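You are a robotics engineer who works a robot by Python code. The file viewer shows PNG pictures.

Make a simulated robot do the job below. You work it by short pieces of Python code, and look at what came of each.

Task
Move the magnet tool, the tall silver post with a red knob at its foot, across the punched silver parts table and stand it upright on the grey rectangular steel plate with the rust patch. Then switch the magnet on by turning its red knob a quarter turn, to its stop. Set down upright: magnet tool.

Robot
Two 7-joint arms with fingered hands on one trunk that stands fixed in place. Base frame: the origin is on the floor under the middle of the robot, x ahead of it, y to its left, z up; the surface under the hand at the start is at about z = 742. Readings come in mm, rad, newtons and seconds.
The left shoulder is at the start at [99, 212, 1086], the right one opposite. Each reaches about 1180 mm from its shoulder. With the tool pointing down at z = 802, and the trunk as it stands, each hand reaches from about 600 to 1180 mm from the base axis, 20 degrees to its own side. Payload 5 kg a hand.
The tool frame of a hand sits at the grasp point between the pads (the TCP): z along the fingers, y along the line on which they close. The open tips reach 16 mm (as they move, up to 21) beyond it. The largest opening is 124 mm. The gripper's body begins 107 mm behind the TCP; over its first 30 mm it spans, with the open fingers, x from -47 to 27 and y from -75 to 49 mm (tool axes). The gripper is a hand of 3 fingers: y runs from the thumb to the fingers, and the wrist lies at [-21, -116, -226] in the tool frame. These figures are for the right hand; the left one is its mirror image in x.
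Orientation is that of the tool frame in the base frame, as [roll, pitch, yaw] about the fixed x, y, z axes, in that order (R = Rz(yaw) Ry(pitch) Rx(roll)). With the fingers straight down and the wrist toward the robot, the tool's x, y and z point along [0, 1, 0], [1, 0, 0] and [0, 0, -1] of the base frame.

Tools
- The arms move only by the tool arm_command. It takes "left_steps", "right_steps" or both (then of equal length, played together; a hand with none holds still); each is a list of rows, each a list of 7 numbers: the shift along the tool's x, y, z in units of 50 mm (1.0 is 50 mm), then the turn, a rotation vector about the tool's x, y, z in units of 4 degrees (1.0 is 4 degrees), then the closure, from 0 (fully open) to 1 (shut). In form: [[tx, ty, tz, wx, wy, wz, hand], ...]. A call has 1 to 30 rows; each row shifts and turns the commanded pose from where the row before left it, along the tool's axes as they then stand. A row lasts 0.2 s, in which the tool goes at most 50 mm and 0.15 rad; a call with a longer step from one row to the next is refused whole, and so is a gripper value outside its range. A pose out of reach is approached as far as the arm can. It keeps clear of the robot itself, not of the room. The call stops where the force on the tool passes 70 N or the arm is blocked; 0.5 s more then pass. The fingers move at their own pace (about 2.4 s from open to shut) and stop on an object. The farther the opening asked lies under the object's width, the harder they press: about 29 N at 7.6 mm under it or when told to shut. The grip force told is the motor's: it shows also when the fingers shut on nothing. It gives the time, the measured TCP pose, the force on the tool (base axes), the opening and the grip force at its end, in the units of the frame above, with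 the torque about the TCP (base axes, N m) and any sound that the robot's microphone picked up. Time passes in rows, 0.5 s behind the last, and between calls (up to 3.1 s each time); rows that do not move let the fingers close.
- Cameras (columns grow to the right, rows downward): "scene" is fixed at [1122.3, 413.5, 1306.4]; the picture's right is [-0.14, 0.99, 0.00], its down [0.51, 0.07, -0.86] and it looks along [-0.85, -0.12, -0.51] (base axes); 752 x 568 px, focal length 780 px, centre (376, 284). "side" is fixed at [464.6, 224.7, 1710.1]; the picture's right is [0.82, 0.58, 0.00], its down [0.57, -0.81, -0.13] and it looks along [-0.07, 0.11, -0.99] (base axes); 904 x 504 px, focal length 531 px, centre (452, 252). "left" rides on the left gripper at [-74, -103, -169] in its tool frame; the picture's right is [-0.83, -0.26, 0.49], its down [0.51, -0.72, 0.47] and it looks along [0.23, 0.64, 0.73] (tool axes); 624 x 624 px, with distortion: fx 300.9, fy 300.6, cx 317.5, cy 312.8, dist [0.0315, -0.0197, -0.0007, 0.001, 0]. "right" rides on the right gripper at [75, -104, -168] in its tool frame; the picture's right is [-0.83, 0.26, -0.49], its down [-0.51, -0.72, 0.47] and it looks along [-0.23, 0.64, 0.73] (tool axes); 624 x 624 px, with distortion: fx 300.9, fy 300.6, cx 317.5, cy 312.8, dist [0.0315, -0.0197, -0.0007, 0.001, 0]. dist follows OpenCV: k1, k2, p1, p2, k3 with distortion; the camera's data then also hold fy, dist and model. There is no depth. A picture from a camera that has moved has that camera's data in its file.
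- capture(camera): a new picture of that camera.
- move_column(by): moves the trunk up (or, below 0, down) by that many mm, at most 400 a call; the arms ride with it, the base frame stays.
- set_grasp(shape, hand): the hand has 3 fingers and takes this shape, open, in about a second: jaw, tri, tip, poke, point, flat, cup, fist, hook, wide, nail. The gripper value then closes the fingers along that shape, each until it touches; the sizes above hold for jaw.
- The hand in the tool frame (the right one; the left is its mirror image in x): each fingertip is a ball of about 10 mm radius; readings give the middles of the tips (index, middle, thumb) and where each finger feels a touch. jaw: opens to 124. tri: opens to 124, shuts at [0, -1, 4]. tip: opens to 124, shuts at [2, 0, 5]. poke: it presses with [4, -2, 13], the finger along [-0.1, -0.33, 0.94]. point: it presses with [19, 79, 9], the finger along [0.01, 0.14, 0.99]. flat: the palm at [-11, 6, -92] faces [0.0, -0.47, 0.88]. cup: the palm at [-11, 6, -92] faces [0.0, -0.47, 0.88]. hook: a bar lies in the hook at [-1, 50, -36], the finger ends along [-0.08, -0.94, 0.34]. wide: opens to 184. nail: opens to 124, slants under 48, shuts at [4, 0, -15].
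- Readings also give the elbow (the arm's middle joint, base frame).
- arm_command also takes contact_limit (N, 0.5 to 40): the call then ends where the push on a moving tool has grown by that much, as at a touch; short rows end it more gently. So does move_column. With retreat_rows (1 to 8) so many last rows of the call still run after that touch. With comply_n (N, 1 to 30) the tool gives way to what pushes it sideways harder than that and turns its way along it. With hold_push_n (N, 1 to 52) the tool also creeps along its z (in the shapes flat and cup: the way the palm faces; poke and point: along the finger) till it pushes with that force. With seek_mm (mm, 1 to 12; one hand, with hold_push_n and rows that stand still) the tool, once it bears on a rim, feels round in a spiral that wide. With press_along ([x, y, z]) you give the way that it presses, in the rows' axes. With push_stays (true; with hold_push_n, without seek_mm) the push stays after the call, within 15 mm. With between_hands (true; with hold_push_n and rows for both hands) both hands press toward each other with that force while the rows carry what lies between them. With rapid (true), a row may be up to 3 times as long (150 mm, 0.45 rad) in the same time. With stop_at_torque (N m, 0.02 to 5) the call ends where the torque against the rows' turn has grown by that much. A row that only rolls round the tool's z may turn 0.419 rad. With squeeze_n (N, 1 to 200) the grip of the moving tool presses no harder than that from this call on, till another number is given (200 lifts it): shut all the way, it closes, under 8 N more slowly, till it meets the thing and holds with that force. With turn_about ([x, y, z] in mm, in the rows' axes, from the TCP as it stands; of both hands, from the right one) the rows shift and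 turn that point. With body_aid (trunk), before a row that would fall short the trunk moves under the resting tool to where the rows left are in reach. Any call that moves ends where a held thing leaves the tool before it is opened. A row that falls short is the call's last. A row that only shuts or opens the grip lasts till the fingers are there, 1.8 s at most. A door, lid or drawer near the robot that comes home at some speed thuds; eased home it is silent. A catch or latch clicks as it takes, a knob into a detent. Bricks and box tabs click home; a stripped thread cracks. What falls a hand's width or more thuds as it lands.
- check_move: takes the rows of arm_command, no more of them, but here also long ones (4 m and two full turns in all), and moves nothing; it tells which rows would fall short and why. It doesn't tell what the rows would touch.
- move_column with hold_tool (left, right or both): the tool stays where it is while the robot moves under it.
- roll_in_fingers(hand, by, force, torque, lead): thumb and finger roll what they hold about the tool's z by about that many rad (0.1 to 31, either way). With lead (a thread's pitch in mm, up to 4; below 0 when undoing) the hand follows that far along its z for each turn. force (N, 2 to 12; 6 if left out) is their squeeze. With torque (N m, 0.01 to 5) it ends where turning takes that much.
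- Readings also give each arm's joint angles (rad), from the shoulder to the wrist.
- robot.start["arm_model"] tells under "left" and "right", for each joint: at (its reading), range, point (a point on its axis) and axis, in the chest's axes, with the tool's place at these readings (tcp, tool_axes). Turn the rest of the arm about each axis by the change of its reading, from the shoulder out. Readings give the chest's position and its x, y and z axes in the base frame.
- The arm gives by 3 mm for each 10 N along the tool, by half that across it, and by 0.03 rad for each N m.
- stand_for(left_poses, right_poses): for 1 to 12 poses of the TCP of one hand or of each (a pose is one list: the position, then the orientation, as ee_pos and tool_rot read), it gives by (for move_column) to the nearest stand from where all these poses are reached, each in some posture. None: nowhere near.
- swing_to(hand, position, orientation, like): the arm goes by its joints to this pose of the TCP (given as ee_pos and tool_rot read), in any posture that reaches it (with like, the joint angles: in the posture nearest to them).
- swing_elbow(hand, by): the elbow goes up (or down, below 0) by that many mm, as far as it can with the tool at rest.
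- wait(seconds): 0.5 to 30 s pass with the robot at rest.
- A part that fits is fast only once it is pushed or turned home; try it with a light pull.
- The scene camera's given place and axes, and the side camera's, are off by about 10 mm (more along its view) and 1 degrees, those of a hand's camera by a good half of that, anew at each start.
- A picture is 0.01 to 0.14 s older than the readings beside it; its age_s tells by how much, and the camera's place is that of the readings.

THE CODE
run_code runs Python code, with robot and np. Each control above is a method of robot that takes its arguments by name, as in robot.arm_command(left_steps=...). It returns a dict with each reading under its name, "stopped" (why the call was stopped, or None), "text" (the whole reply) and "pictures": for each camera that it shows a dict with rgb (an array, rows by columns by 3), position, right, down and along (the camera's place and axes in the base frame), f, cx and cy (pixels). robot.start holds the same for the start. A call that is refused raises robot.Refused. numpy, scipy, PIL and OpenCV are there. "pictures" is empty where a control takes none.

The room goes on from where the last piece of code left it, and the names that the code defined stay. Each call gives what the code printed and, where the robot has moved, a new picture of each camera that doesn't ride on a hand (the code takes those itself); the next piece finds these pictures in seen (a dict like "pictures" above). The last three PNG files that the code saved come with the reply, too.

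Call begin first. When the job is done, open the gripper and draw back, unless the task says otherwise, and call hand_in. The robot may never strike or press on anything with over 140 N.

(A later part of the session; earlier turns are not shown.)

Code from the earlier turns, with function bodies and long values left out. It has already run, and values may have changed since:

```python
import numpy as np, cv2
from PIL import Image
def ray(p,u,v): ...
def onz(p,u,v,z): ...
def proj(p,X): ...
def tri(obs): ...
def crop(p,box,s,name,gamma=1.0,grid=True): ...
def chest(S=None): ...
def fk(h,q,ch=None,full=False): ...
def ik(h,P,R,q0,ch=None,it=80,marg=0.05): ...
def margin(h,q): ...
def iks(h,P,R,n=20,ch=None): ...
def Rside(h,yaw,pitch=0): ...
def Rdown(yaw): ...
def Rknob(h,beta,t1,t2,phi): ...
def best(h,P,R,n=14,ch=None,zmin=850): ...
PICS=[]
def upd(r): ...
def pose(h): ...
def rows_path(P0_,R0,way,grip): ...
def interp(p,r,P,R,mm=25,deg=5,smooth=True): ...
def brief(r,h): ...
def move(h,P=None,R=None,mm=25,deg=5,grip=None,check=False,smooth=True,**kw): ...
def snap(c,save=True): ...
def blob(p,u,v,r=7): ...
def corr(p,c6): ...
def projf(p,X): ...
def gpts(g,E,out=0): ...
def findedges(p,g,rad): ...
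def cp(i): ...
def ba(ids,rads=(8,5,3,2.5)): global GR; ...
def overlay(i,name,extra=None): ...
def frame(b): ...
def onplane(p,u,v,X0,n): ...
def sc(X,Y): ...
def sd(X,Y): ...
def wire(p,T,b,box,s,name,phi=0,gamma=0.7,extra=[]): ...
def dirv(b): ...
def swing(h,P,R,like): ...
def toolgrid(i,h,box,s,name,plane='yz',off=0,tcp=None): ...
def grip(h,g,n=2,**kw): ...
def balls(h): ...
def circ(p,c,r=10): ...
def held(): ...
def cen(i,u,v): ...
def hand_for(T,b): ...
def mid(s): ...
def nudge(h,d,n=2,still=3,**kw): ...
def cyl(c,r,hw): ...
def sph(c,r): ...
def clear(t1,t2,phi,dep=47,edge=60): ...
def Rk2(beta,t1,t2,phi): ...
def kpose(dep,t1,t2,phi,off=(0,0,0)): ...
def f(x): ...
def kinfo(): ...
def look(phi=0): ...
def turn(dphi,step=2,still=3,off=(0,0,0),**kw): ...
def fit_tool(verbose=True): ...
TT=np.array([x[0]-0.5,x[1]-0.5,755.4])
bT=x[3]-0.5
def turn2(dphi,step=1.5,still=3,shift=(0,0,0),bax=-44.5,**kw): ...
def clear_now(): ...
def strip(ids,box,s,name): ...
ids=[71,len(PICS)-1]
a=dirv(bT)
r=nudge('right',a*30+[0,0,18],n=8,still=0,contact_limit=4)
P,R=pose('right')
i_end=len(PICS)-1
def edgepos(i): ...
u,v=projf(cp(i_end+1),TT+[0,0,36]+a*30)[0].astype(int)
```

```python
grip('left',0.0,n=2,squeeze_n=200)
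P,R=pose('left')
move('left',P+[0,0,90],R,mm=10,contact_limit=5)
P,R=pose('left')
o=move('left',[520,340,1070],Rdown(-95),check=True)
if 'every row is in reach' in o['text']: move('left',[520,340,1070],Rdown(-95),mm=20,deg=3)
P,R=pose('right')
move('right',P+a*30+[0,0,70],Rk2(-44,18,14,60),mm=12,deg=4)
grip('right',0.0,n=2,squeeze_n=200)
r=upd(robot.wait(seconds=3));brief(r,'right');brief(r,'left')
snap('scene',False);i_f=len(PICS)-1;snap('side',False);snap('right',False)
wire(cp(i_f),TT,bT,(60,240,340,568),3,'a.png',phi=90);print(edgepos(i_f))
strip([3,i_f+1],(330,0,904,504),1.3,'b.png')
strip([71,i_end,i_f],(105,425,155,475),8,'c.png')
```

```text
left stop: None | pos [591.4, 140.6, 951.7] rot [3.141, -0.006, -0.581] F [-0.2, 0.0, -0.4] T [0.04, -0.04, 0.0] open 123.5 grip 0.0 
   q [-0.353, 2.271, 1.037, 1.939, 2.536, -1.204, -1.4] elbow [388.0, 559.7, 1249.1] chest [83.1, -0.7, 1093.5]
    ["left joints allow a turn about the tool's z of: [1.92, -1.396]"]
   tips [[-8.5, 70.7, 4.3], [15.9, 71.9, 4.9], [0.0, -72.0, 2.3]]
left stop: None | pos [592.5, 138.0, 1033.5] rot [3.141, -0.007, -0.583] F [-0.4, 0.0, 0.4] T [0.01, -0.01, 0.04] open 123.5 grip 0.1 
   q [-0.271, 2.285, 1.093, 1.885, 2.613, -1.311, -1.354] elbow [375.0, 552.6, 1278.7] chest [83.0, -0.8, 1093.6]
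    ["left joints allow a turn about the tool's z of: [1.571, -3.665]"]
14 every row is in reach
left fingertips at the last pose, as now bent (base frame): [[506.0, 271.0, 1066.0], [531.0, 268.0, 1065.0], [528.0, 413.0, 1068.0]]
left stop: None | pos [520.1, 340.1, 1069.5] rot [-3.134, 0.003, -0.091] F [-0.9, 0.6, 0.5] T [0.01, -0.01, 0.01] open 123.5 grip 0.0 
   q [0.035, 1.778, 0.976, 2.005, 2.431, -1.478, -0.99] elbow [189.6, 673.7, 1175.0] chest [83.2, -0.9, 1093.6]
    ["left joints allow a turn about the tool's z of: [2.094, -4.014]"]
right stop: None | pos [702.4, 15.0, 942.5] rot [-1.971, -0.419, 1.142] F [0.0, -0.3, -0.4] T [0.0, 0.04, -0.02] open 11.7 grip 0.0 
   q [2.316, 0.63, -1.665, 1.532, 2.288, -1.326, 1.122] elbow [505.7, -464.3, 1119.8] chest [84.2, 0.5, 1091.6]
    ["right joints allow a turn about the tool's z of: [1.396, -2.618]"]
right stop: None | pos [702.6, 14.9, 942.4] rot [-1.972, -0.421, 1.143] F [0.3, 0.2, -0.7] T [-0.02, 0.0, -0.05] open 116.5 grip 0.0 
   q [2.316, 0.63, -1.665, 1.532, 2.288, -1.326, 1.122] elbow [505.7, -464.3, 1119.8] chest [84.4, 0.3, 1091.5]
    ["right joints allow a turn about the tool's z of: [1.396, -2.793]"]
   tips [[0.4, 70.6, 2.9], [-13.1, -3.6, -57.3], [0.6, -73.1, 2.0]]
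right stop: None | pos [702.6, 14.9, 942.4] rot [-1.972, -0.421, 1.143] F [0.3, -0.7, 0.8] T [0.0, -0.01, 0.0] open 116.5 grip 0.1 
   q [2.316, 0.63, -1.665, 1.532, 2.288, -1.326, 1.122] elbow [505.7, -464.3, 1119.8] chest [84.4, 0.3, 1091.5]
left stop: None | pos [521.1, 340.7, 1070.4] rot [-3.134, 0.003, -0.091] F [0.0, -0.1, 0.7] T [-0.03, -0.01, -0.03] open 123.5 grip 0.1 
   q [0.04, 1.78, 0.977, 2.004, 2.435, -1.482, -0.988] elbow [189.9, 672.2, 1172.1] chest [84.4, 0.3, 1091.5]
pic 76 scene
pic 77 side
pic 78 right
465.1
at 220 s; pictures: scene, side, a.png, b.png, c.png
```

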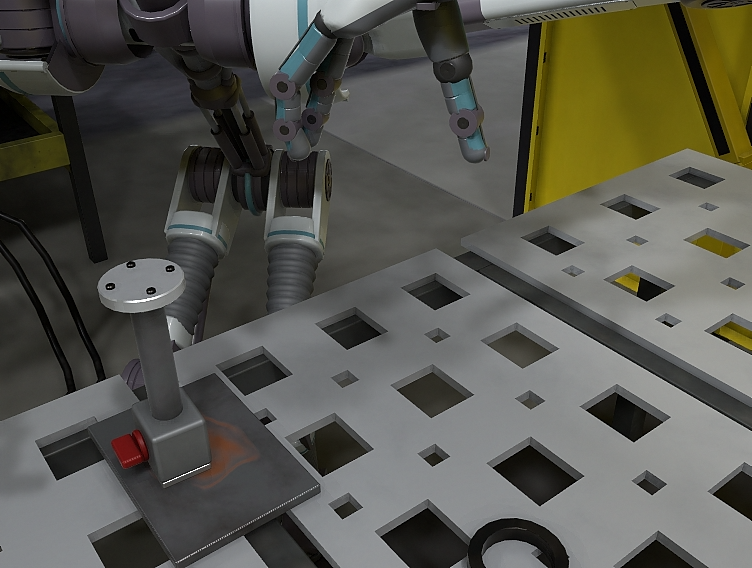

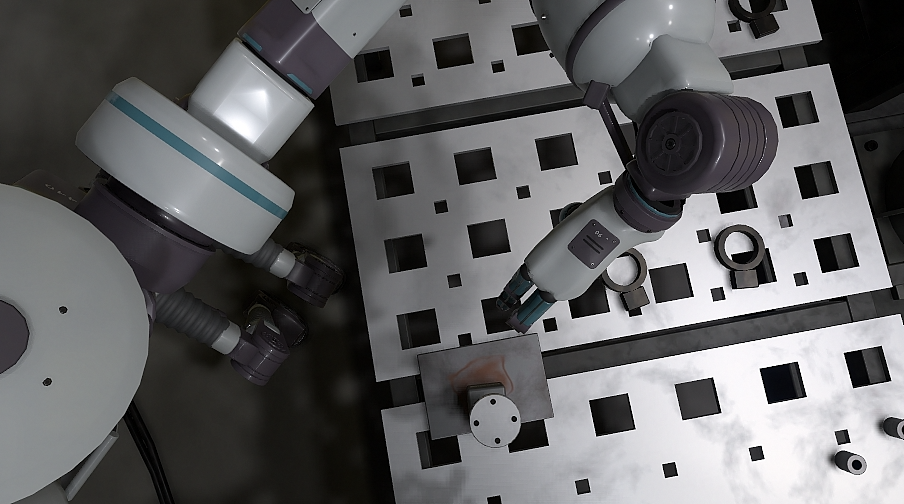

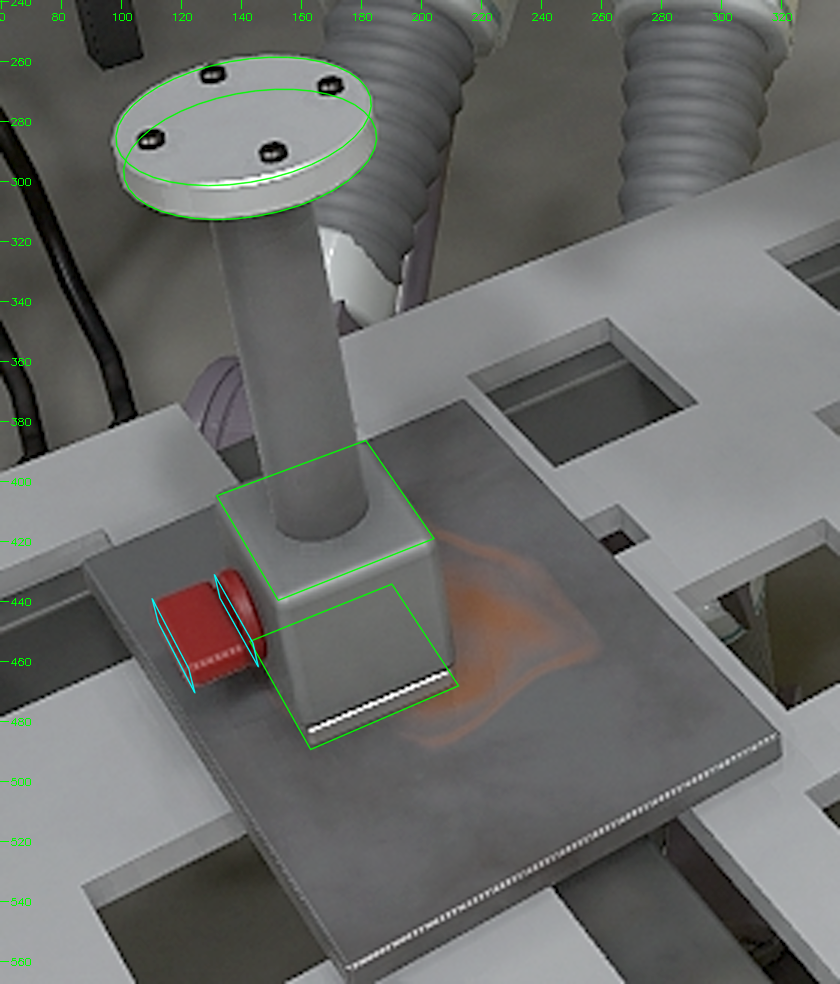

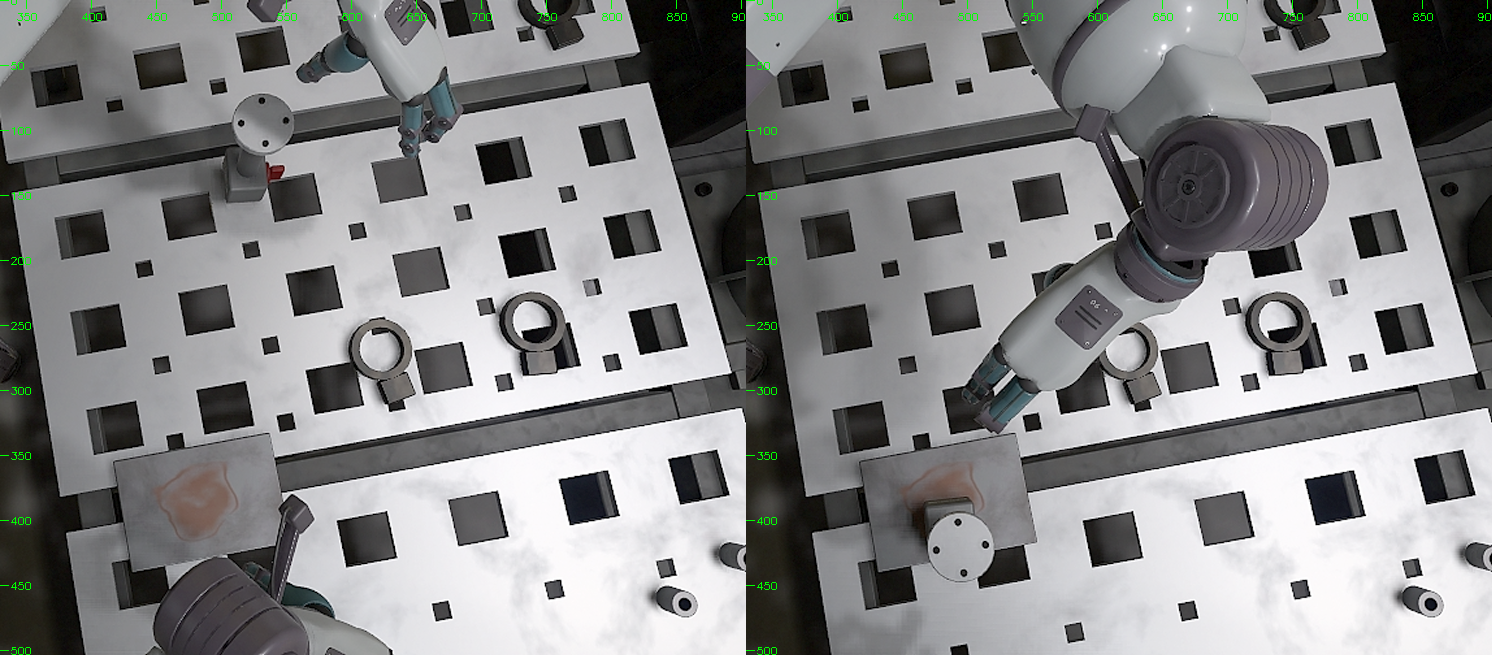

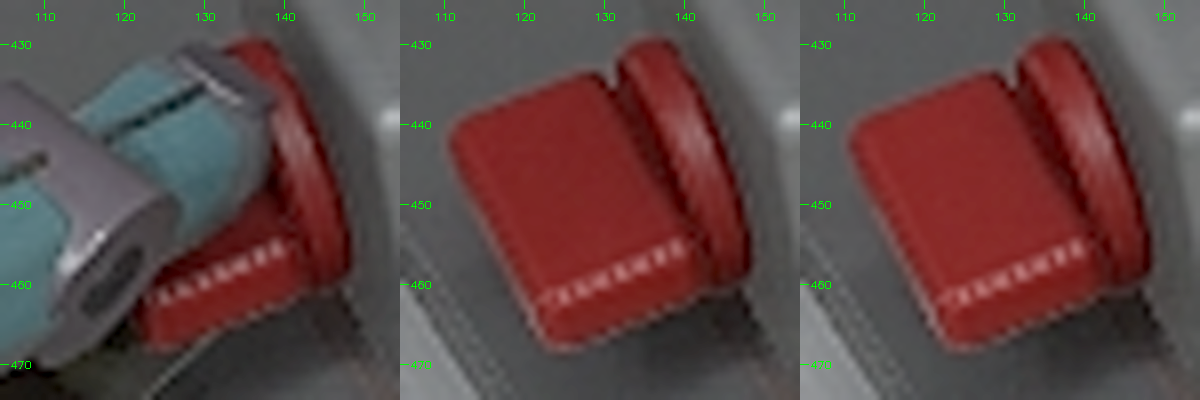

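Request:
hand_in()

```text
Handed in.
```

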